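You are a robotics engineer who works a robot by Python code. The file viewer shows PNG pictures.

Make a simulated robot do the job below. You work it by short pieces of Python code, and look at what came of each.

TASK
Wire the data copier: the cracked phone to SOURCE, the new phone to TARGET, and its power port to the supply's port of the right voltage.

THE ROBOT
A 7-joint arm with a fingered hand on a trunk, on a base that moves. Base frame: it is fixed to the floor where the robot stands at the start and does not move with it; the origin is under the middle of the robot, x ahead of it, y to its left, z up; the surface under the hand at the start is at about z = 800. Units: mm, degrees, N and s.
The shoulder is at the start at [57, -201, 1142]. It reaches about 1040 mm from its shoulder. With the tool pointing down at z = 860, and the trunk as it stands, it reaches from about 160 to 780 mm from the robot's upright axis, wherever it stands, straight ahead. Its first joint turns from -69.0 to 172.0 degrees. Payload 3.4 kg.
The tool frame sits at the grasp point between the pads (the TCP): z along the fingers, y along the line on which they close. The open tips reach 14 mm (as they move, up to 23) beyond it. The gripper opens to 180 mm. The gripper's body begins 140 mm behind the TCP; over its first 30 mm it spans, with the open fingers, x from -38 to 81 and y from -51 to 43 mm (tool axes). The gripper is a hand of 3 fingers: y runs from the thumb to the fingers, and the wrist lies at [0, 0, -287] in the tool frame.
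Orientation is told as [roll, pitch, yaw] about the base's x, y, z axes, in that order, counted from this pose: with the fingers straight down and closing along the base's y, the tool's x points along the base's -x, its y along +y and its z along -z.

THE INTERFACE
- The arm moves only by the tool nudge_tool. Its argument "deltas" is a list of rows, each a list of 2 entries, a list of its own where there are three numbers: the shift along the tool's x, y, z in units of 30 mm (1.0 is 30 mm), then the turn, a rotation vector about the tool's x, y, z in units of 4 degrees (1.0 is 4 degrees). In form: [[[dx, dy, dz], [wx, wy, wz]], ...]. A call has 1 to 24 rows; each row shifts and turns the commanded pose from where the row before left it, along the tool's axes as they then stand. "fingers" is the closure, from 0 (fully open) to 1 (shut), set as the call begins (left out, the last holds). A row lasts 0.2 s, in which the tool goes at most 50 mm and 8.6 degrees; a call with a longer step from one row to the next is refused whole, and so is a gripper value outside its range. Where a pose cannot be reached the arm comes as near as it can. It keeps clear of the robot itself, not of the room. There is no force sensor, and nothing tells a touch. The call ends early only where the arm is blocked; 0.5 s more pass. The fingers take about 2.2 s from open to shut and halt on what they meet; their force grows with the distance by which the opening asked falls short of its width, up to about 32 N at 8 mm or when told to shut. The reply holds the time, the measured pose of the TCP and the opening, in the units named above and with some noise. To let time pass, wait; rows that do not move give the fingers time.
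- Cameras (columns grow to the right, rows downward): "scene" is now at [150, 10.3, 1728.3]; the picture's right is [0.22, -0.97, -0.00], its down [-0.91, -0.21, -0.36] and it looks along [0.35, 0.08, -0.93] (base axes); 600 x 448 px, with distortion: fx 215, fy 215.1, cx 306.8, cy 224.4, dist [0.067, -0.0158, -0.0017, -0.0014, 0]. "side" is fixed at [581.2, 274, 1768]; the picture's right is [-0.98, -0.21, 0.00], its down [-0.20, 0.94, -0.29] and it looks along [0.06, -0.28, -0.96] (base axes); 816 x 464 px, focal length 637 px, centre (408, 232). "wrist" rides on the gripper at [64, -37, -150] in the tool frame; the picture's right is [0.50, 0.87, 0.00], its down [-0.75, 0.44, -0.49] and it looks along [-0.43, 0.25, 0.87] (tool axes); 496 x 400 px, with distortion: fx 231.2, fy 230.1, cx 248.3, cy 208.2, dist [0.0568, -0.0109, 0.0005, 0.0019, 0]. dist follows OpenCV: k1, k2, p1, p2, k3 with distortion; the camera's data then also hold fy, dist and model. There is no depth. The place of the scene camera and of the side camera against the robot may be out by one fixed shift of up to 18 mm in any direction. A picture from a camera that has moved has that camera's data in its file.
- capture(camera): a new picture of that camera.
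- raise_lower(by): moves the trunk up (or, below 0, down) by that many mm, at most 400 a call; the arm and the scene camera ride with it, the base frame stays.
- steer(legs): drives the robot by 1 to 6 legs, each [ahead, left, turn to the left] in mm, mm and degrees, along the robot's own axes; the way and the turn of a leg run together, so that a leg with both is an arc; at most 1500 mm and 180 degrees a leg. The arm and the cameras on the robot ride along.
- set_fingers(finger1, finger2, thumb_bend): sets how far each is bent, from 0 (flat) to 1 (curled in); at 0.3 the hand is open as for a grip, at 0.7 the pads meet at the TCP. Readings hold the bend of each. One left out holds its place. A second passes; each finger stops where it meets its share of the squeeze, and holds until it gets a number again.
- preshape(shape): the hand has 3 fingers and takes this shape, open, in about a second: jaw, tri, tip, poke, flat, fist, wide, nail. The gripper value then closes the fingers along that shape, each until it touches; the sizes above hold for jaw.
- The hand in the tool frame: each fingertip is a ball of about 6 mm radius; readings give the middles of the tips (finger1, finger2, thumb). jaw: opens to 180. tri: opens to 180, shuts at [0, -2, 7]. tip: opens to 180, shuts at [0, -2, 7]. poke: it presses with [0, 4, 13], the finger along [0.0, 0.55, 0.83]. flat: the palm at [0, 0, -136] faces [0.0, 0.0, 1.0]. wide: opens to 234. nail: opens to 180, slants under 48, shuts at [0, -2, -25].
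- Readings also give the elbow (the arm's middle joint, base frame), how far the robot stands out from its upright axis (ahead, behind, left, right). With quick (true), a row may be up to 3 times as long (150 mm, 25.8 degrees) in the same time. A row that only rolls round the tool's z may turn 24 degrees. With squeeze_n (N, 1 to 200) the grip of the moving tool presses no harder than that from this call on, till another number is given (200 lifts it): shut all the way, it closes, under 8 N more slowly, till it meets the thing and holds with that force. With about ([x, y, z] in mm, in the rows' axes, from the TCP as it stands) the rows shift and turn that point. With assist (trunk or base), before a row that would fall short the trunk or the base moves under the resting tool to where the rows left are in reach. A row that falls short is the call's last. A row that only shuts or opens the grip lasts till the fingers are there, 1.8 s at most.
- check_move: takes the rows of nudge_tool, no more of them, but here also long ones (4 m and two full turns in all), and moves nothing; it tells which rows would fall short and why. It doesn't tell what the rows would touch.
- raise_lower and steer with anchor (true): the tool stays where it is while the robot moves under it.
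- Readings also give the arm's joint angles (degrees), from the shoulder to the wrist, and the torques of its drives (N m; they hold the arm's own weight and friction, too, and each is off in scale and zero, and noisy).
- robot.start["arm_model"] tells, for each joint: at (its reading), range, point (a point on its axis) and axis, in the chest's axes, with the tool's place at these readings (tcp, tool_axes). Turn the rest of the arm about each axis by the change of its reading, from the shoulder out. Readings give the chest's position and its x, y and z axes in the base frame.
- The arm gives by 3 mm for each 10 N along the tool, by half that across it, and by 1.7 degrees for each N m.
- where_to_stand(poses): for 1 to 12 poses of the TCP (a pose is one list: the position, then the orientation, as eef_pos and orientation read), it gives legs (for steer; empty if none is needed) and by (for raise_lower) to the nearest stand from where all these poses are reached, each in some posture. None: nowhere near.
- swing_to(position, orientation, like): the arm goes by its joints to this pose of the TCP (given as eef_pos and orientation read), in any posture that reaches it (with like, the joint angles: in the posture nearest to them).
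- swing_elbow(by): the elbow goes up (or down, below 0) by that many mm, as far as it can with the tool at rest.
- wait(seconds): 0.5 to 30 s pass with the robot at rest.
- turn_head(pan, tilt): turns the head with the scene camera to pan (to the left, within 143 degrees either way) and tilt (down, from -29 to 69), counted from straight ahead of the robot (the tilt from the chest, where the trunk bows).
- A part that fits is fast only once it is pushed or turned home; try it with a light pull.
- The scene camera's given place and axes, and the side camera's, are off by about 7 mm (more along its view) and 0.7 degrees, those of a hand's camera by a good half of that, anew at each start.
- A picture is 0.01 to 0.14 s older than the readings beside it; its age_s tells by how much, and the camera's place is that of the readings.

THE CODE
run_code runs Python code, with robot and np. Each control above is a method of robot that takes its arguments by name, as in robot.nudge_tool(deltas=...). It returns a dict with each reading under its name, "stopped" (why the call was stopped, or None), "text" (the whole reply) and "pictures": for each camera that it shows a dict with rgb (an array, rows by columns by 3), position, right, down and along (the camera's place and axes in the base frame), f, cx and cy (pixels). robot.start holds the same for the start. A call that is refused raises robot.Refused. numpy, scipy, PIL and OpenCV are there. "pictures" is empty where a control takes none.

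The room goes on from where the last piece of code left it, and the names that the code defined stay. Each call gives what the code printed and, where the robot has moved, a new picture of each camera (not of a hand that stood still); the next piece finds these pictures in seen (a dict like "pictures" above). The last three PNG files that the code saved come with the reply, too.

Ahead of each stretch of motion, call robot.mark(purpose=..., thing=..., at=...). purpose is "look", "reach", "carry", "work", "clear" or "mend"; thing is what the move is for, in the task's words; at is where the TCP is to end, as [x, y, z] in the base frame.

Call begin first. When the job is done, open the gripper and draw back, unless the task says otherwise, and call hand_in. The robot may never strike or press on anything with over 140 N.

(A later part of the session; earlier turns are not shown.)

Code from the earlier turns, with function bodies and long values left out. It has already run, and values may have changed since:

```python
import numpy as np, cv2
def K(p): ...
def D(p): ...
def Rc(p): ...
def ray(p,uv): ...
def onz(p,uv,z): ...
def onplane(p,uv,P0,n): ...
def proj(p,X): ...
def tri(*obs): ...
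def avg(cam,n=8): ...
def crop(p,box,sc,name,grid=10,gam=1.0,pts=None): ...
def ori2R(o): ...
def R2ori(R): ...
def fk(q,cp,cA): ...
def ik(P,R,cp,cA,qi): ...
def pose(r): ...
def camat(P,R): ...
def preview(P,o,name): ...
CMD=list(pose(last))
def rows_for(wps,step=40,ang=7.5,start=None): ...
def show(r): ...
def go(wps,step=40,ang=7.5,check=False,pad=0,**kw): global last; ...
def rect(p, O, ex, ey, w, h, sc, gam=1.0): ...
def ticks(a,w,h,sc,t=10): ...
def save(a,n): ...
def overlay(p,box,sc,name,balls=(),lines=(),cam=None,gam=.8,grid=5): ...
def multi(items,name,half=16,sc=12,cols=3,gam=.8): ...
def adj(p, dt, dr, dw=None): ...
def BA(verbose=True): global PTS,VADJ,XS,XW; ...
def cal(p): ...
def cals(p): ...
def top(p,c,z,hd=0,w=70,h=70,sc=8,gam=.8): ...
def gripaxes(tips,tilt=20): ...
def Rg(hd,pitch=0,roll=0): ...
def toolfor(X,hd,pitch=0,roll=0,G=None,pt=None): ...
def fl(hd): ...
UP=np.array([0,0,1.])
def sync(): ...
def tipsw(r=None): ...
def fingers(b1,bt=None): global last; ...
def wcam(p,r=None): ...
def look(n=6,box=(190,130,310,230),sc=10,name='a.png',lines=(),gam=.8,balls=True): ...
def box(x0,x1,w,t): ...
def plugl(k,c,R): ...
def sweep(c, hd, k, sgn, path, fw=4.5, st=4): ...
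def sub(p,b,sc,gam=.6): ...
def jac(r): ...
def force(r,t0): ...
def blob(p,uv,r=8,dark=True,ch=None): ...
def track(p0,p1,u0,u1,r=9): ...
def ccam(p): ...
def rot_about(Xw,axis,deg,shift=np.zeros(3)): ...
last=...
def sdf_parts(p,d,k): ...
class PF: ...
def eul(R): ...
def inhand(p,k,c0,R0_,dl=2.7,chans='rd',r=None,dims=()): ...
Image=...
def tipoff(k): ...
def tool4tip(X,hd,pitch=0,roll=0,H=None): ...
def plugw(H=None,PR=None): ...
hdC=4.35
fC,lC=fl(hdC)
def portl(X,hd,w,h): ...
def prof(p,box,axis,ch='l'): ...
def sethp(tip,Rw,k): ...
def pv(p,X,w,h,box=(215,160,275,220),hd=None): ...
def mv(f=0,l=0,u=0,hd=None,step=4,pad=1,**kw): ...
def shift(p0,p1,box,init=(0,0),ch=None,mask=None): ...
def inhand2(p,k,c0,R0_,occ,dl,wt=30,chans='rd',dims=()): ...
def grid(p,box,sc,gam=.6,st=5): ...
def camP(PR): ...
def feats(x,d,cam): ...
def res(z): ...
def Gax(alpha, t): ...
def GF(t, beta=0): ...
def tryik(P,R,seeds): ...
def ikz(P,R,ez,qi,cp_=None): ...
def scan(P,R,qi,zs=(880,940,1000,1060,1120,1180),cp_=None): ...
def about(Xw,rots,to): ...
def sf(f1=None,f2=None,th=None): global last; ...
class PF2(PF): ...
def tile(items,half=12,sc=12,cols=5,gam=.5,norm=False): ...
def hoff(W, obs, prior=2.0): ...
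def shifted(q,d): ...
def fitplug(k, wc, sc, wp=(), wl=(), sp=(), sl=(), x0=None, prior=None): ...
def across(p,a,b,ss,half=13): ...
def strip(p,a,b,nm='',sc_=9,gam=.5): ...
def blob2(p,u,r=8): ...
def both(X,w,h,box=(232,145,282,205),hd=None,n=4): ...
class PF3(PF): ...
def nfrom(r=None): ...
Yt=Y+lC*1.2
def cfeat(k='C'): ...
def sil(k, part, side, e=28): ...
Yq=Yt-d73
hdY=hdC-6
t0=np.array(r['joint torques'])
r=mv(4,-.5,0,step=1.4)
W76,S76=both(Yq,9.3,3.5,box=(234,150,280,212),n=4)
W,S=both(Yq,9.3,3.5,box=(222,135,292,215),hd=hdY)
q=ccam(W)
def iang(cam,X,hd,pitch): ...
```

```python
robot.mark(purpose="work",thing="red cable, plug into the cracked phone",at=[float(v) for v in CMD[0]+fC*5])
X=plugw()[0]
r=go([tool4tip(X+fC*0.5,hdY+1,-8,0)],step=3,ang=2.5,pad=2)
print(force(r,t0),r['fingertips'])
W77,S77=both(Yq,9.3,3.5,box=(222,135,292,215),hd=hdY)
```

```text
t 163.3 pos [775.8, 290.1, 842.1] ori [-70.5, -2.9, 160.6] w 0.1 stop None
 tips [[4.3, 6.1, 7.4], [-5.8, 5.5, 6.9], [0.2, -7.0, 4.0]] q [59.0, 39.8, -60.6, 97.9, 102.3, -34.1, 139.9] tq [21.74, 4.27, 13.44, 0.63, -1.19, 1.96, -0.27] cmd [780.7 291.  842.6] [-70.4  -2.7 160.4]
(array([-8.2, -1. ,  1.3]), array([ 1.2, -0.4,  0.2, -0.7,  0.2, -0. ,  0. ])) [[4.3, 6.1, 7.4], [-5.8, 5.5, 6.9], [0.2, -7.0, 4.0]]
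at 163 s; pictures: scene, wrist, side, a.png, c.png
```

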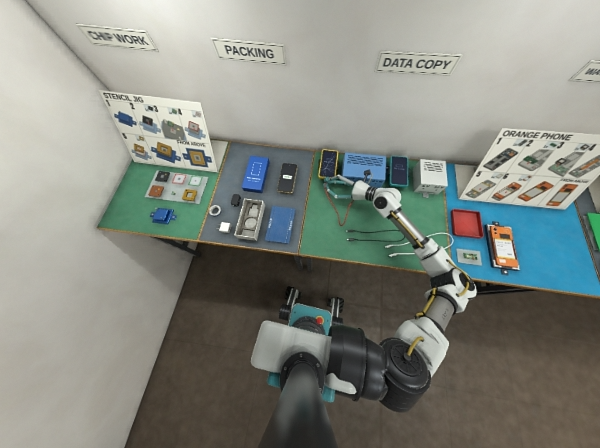

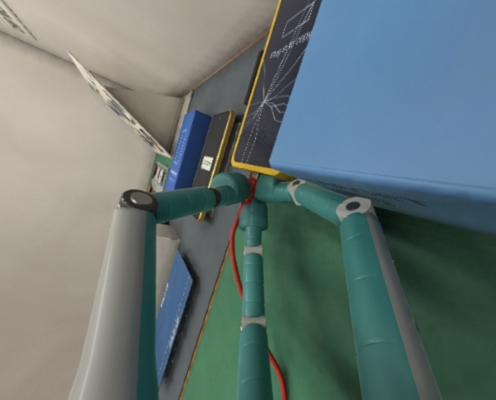

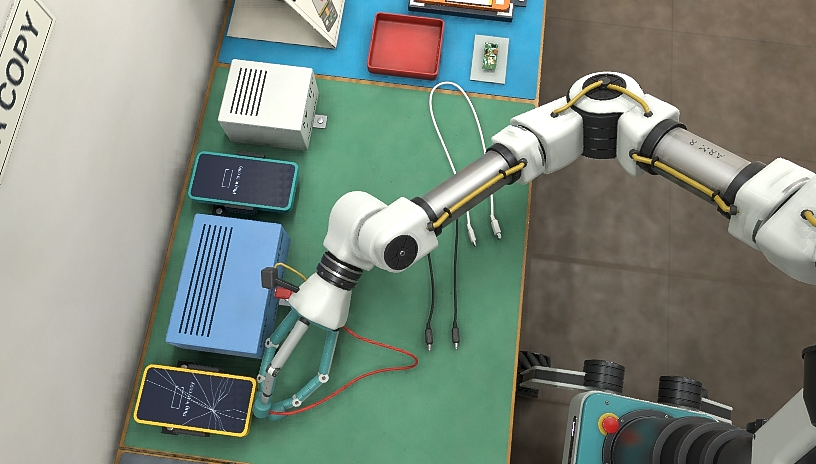

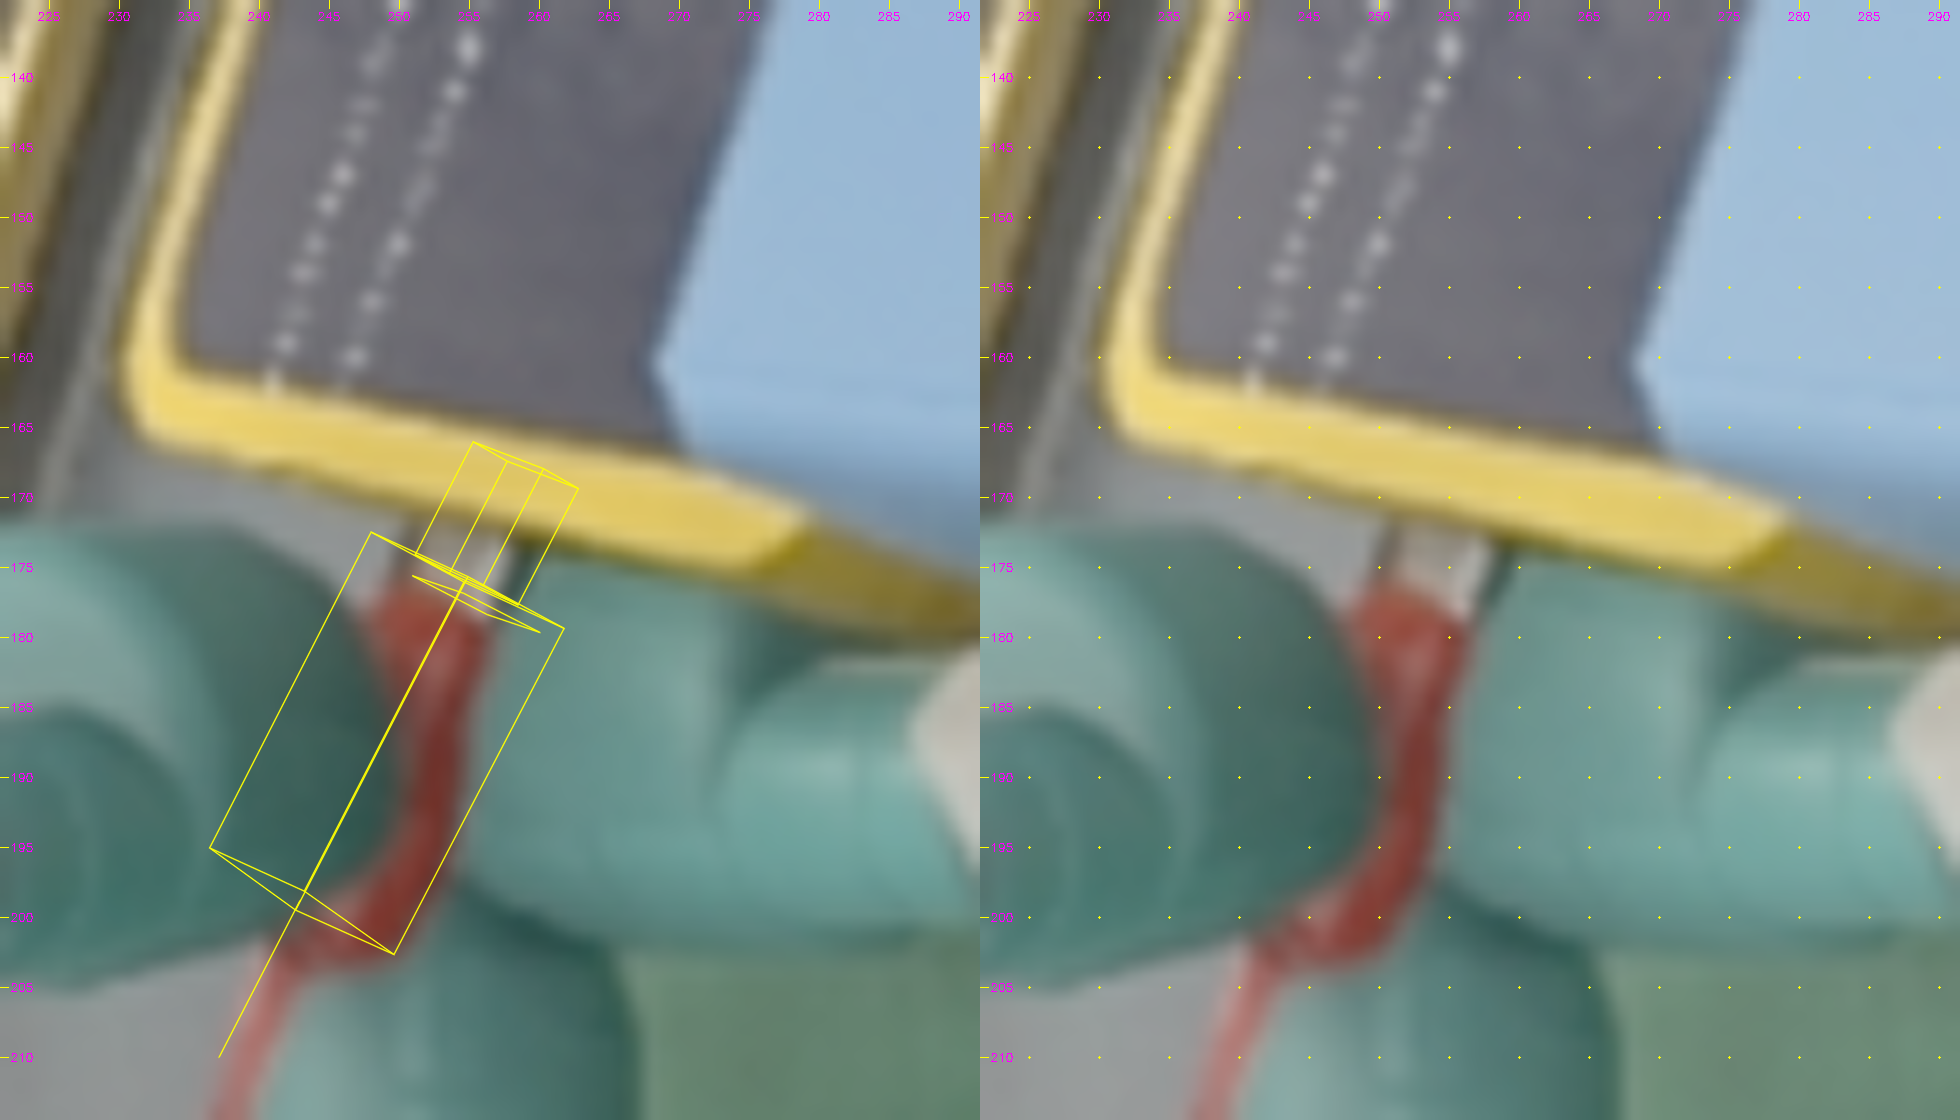

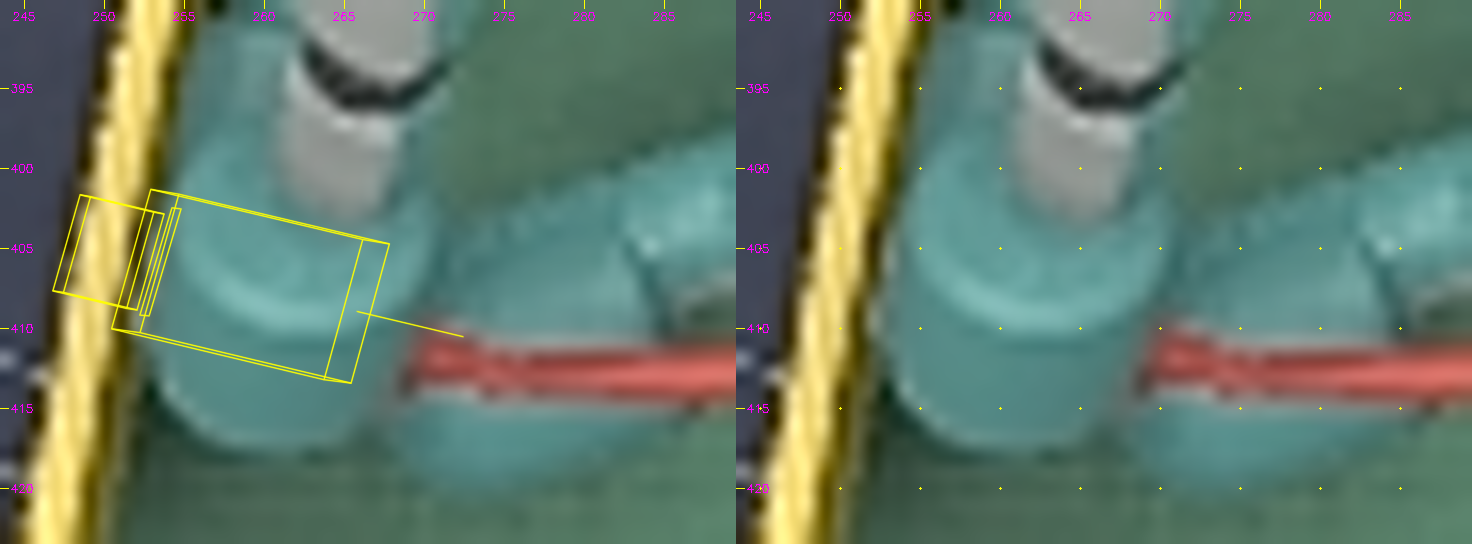

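```python
save(np.hstack([grid(S76,(235,290,345,430),7,.8,10),grid(S77,(235,290,345,430),7,.8,10)]),'a.png')
save(np.hstack([grid(W76,(250,150,390,240),7,.6,10),grid(W77,(250,150,390,240),7,.6,10)]),'c.png')
q=ccam(W77)
for hd_,p_ in [(hdC,0),(hdY,0),(hdC,5),(hdC-3,5)]: print(hd_,p_,iang(q,Yq,hd_,p_))
print(tipsw()-Yq)
```

```text
4.35 0 18.00409031374011
-1.6500000000000004 0 20.98214132648996
4.35 5 13.706538187258195
1.3499999999999996 5 15.1868695851945
[[-13.76  -4.11  -6.97]
 [-23.33  -1.03  -5.72]
 [-16.59  -1.88   6.71]]
at 163 s; pictures: a.png, c.png
```

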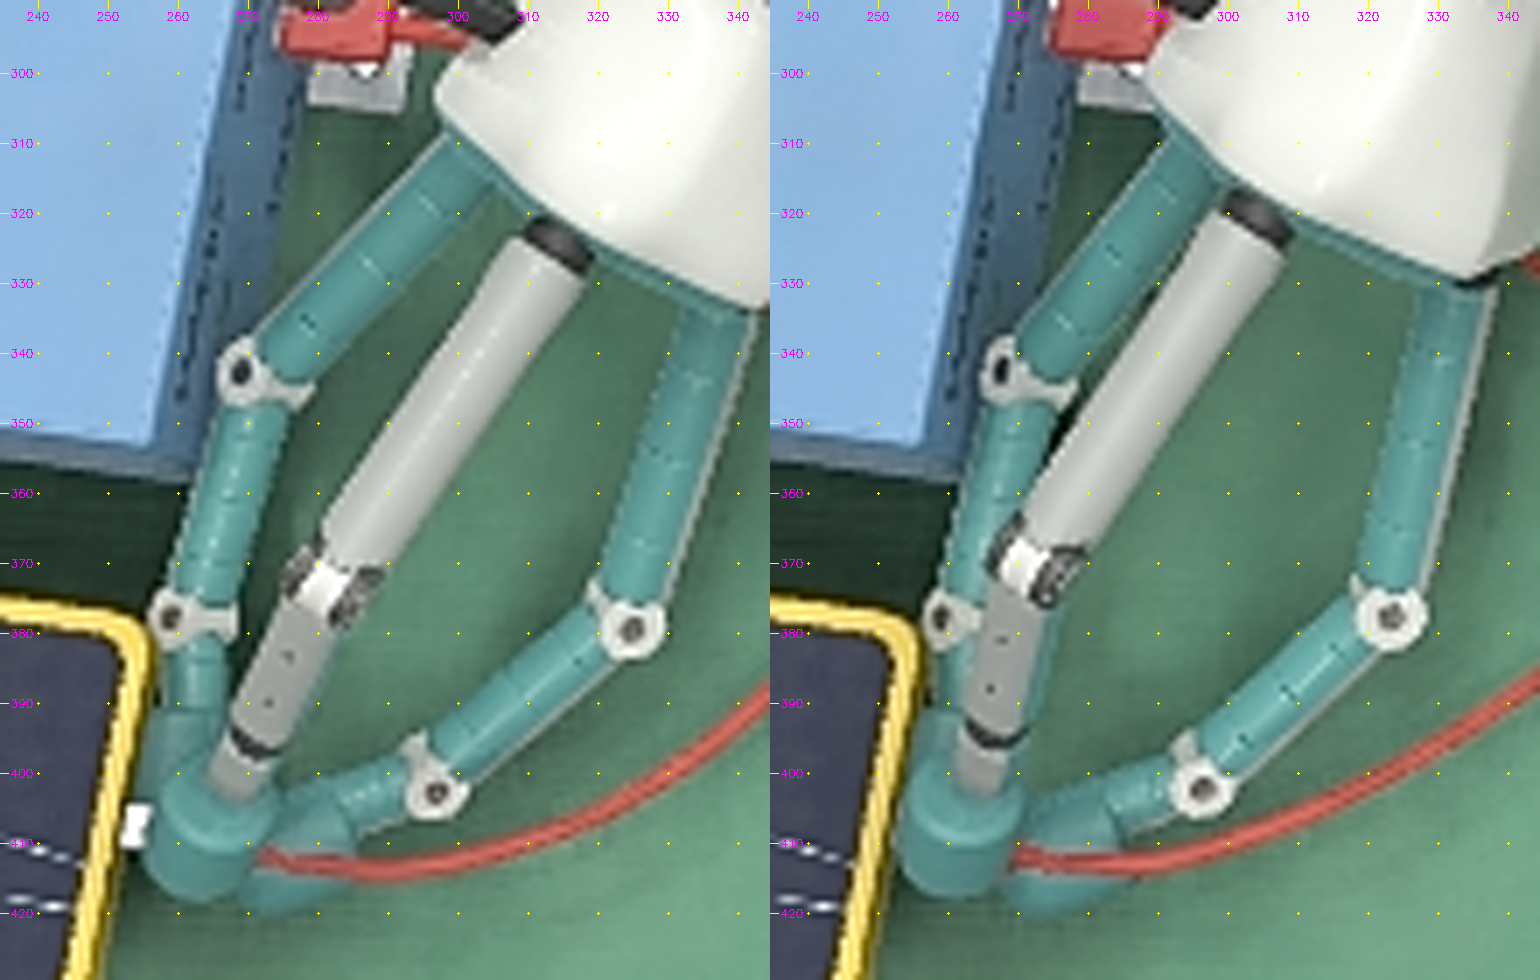

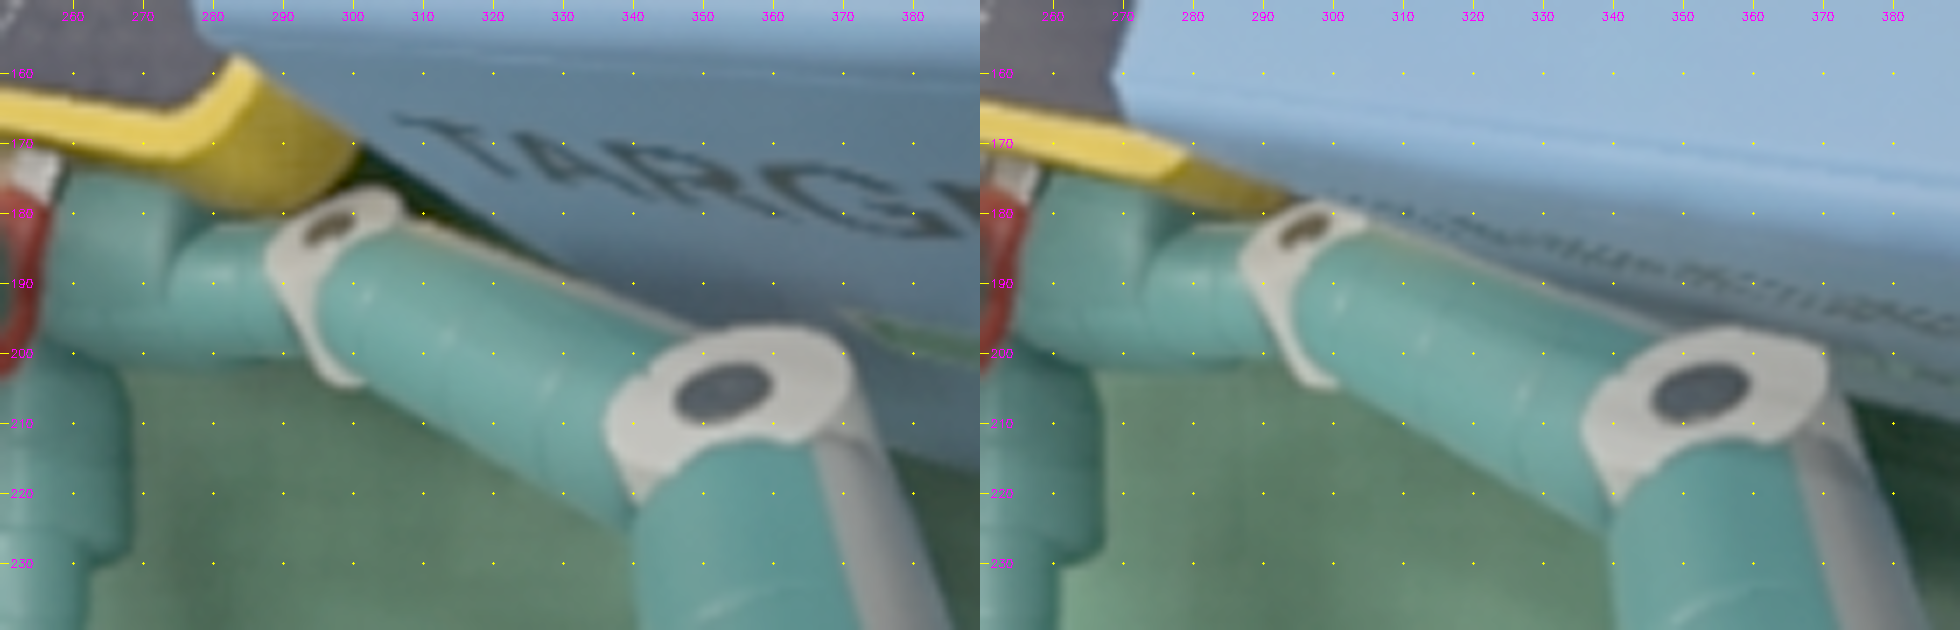

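```python
tp=np.array(last['fingertips']); gc=CMD[0]+CMD[1]@(tp.T@[.25,.25,.5])
P1=rot_about(gc,UP,-7,-3*lC+1.5*fC)
r=go([P1],step=2,ang=2.5,pad=2)
print(force(r,t0),r['fingertips'],tipsw()-Yq)
W78,S78=both(Yq,9.3,3.5,box=(222,135,292,215),hd=hdC)
q=ccam(W78)
for hd_,p_ in [(hdC,0),(hdY,0),(hdC,5)]: print(hd_,p_,iang(q,Yq,hd_,p_))
```

```text
t 164.4 pos [777.7, 290.0, 842.7] ori [-70.4, -2.8, 154.1] w 0.2 stop None
 tips [[4.3, 6.1, 7.4], [-5.4, 5.2, 7.5], [-0.4, -6.2, 4.8]] q [59.8, 42.7, -67.5, 104.3, 85.6, -23.6, 158.9] tq [20.71, 7.39, 13.65, -0.74, -1.69, 1.67, -0.19] cmd [781.8 288.3 842.6] [-70.4  -2.7 153.4]
(array([-10.5,   1.8,   1.4]), array([-0.4,  0.3, -0.5,  0.2, -0.1,  0. ,  0.1])) [[4.3, 6.1, 7.4], [-5.4, 5.2, 7.5], [-0.4, -6.2, 4.8]] [[-11.51  -4.85  -6.37]
 [-20.01  -0.28  -5.08]
 [-14.45  -1.56   6.31]]
4.35 0 14.491309716075431
-1.6500000000000004 0 17.4313304253122
4.35 5 10.15361823709704
at 164 s; pictures: scene, wrist, side, a.png, c.png
```

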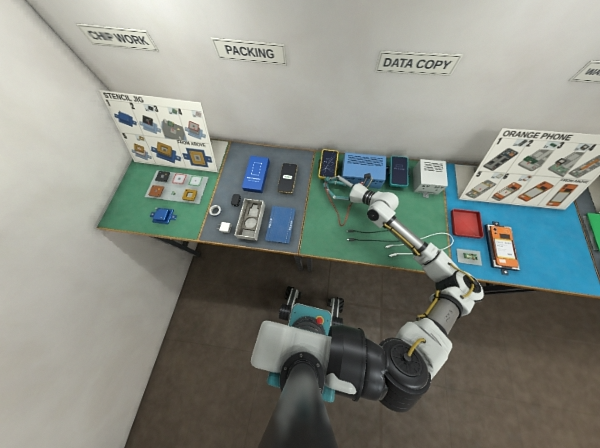

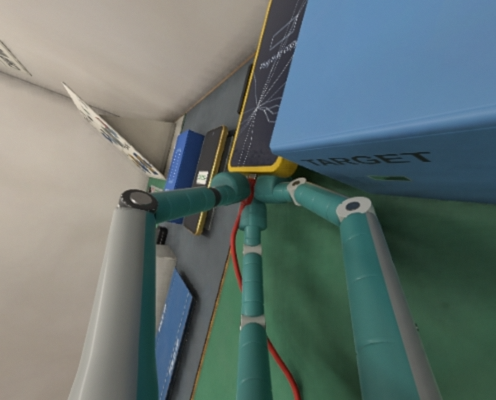

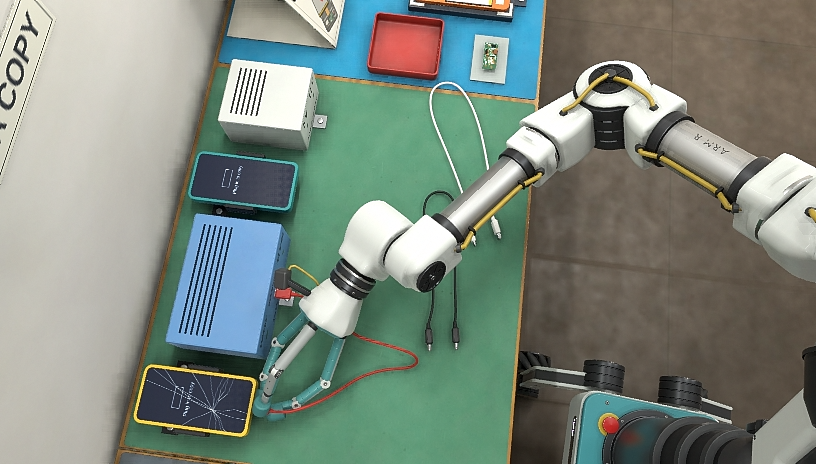

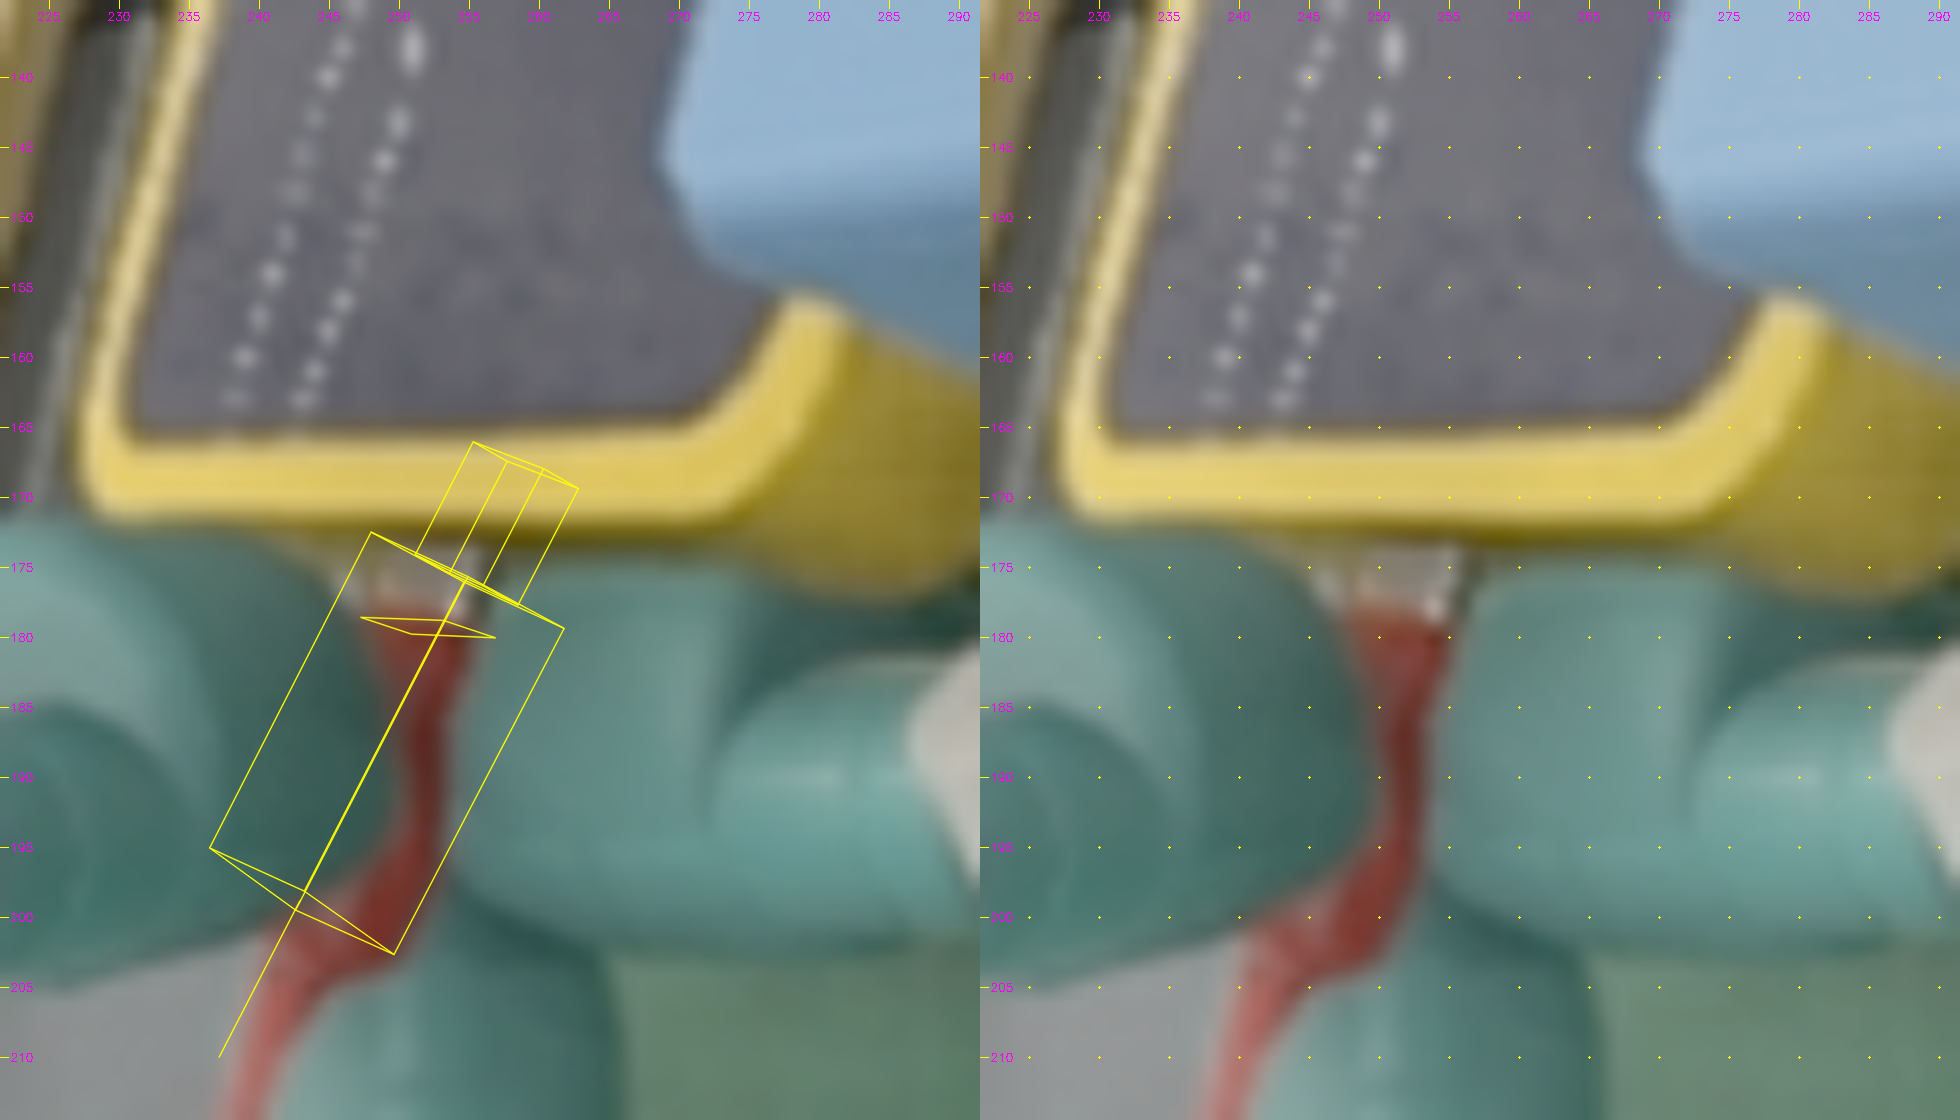

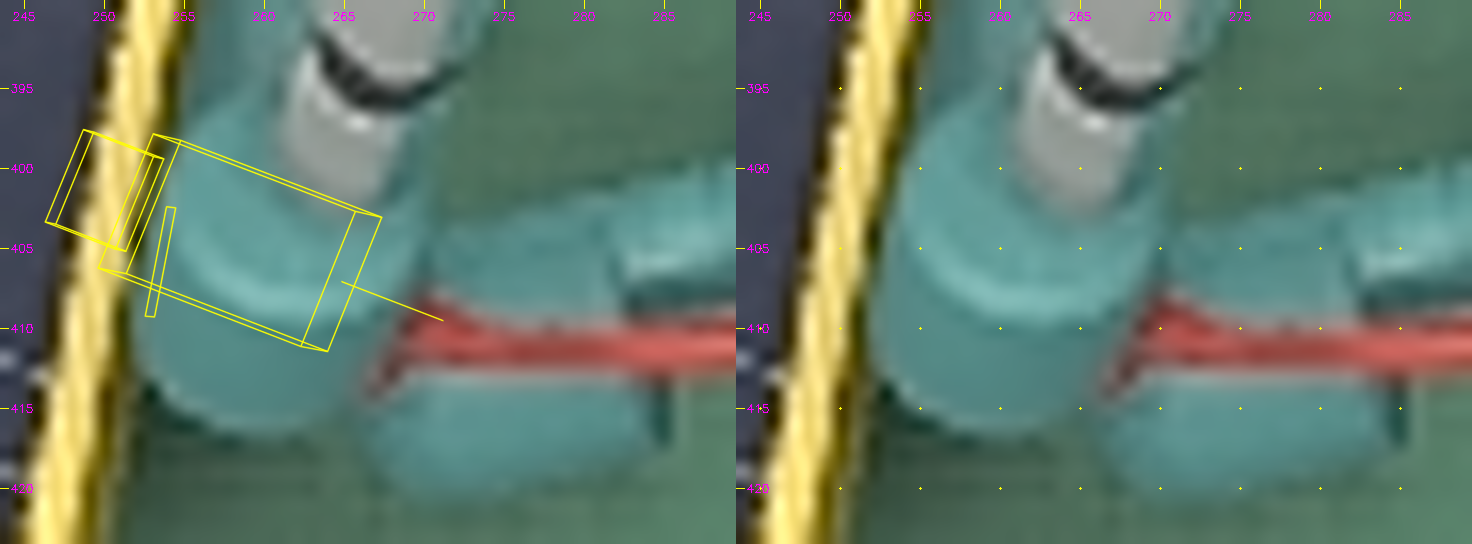

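```python
P1=rot_about(Yq+fC*9,lC,-1.5,4.5*fC)
r=go([P1],step=2,ang=2.5,pad=2)
print(force(r,t0),r['fingertips'],tipsw()-Yq)
W79,S79=both(Yq,9.3,3.5,box=(222,135,292,215),hd=hdC)
q=ccam(W79)
for hd_,p_ in [(hdC,0),(hdY,0),(hdC,5)]: print(hd_,p_,iang(q,Yq,hd_,p_))
```

```text
t 165.5 pos [780.3, 290.4, 841.8] ori [-71.0, -1.6, 154.3] w 0.1 stop None
 tips [[4.3, 6.1, 7.4], [-5.4, 5.2, 7.5], [-0.4, -6.2, 4.8]] q [59.6, 42.4, -67.3, 103.7, 86.0, -23.1, 157.0] tq [21.01, 6.06, 14.85, -1.39, -1.75, 2.06, -0.25] cmd [786.3 288.7 842. ] [-71.1  -1.5 153.4]
(array([-13.8,  -0.7,   2. ]), array([-0.7, -0.1,  0.3,  0. , -0. ,  0. ,  0.1])) [[4.3, 6.1, 7.4], [-5.4, 5.2, 7.5], [-0.4, -6.2, 4.8]] [[ -8.72  -4.43  -7.13]
 [-17.27   0.11  -6.04]
 [-11.97  -1.15   5.47]]
4.35 0 15.797930925152656
-1.6500000000000004 0 18.72588371366467
4.35 5 11.43911101379147
at 166 s; pictures: scene, wrist, side, a.png, c.png
```

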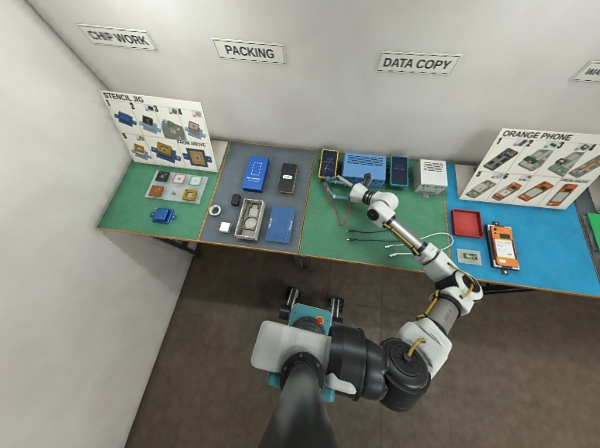

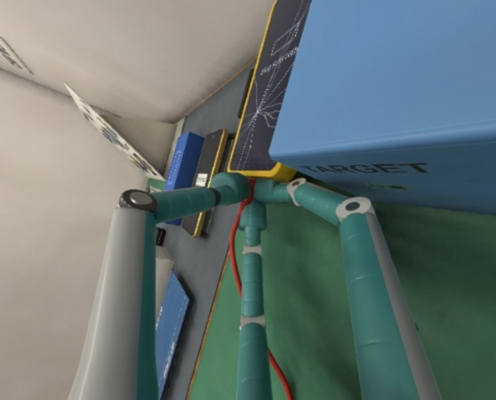

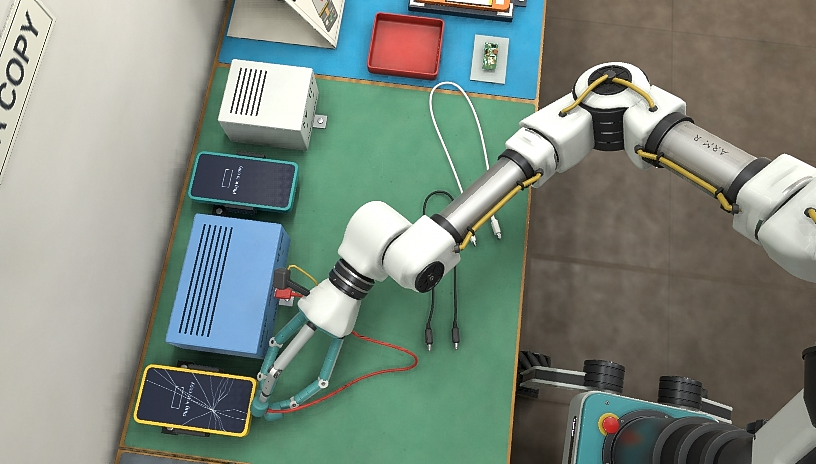

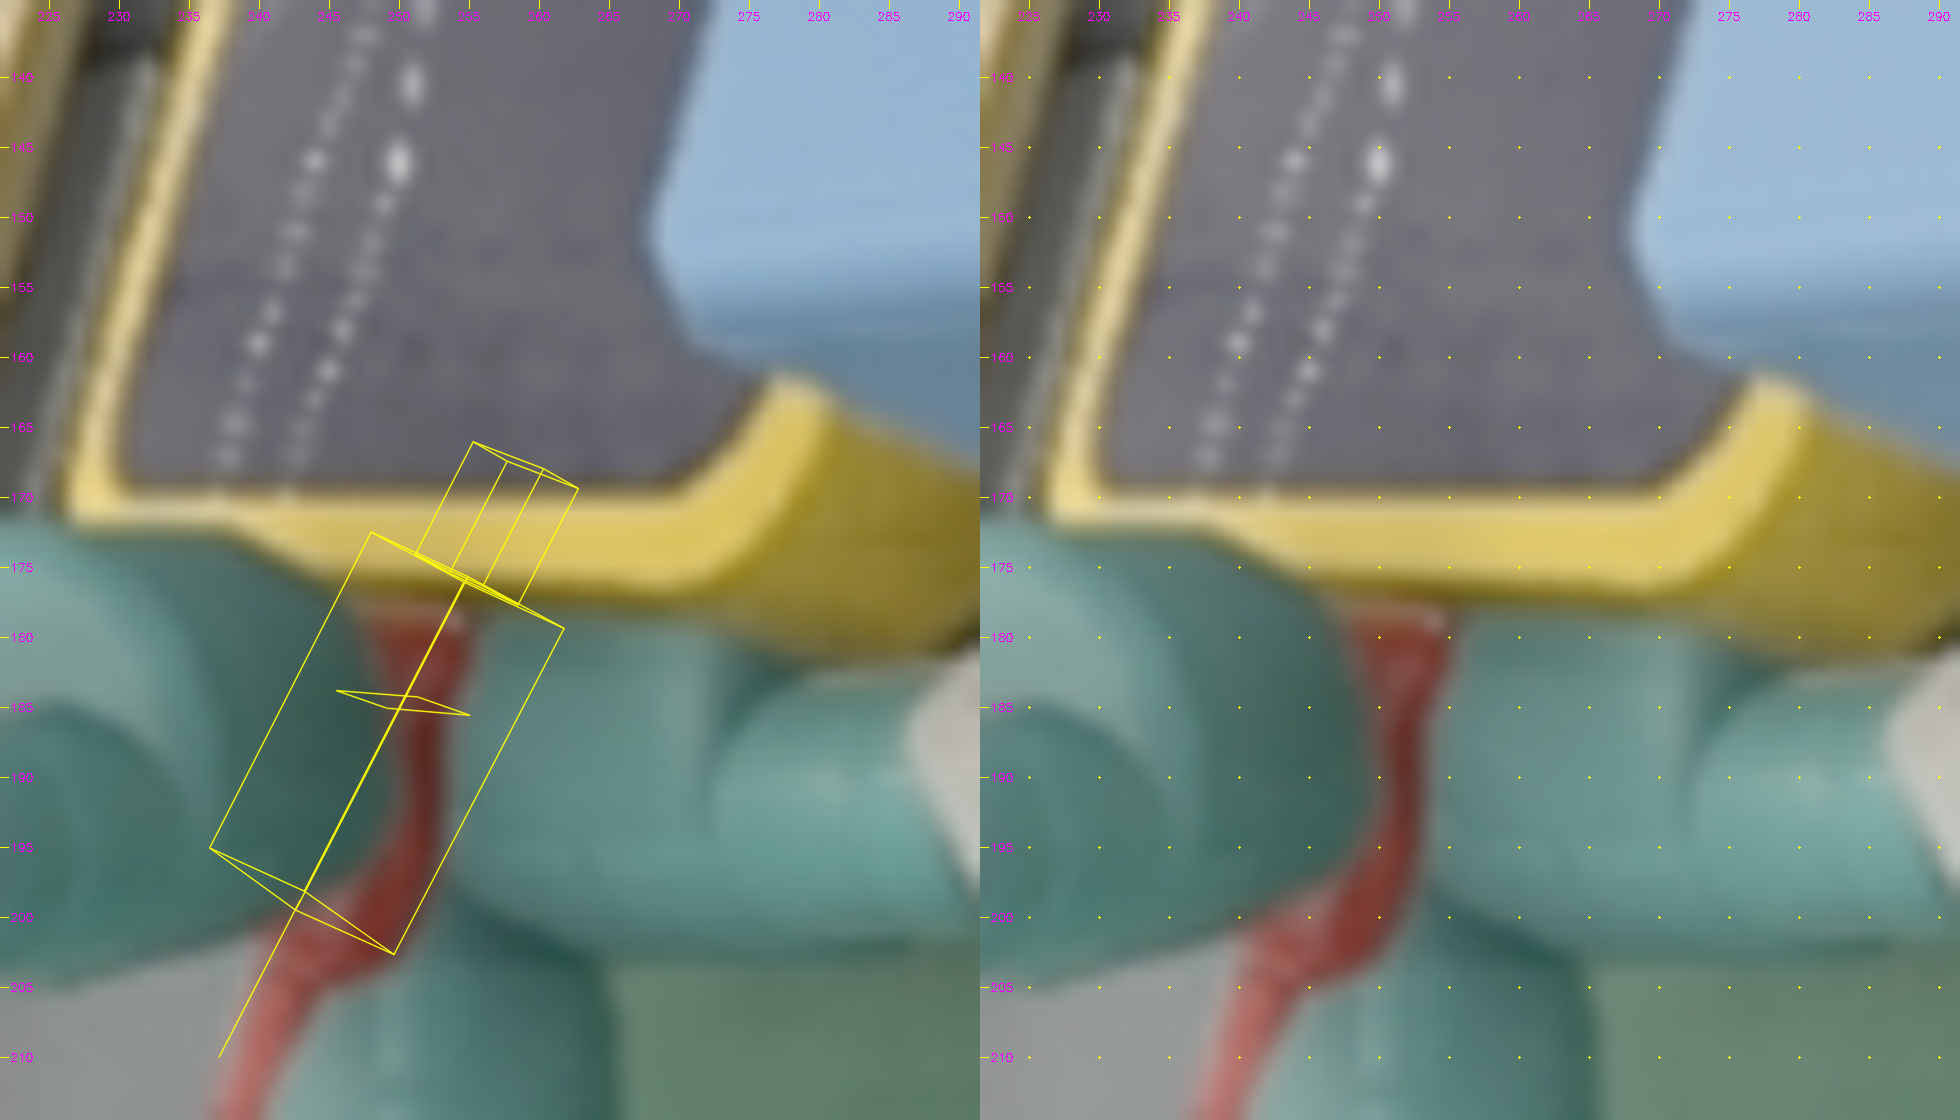

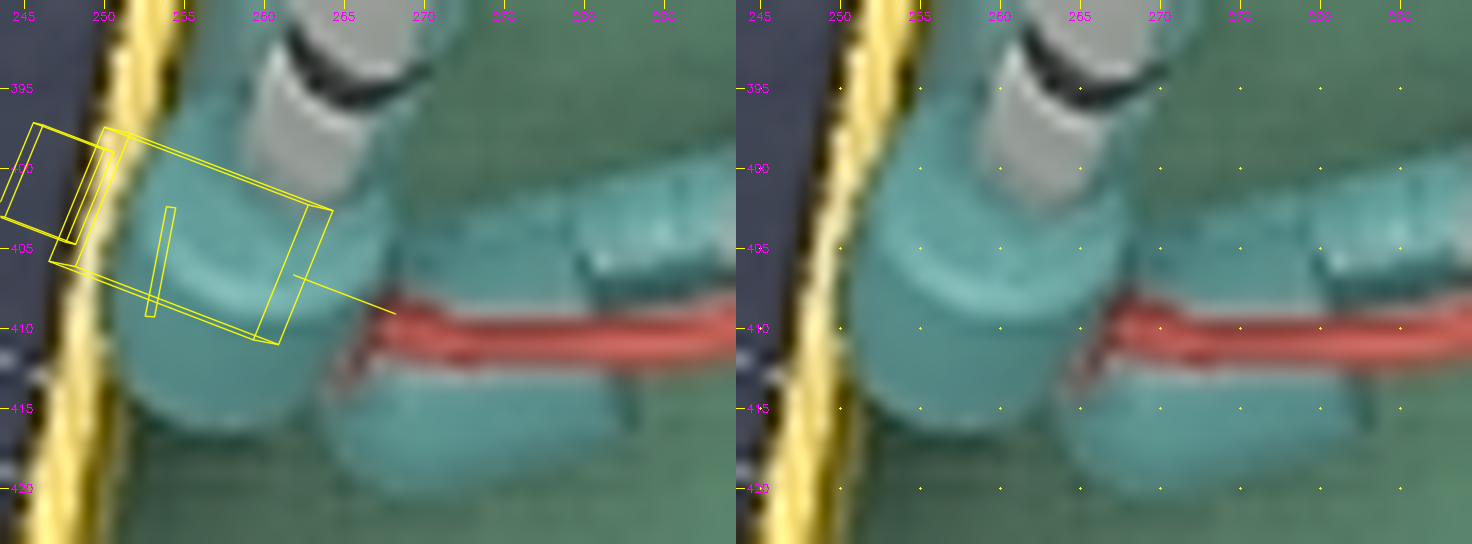

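```python
r=mv(f=3,step=1.5,pad=2)
print(force(r,t0),r['fingertips'],tipsw()-Yq)
W80=avg('wrist',4); S80=avg('side',3)
save(np.hstack([grid(W79,(232,160,282,212),16,.6),grid(W80,(232,160,282,212),16,.6)]),'a.png')
save(np.hstack([grid(S79,(243,390,290,424),16,.8),grid(S80,(243,390,290,424),16,.8)]),'c.png')
```

```text
t 167.0 pos [782.6, 291.2, 844.4] ori [-71.0, -1.6, 154.2] w 0.1 stop None
 tips [[3.4, 8.1, 7.3], [-7.6, 6.6, 7.8], [-0.1, -5.4, 3.6]] q [59.7, 42.1, -67.2, 103.2, 86.5, -23.3, 156.6] tq [21.82, 6.79, 15.06, -2.49, -2.12, 2.35, -0.22] cmd [789.3 288.9 842. ] [-71.1  -1.5 153.4]
(array([-16.5,  -0.7,   2.5]), array([-0.4,  0. , -0. ,  0.1, -0.1,  0. ,  0.1])) [[3.4, 8.1, 7.3], [-7.6, 6.6, 7.8], [-0.1, -5.4, 3.6]] [[ -7.6   -3.9   -6.37]
 [-17.05   1.74  -4.8 ]
 [-10.01  -1.74   7.7 ]]
at 167 s; pictures: scene, wrist, side, a.png, c.png
```

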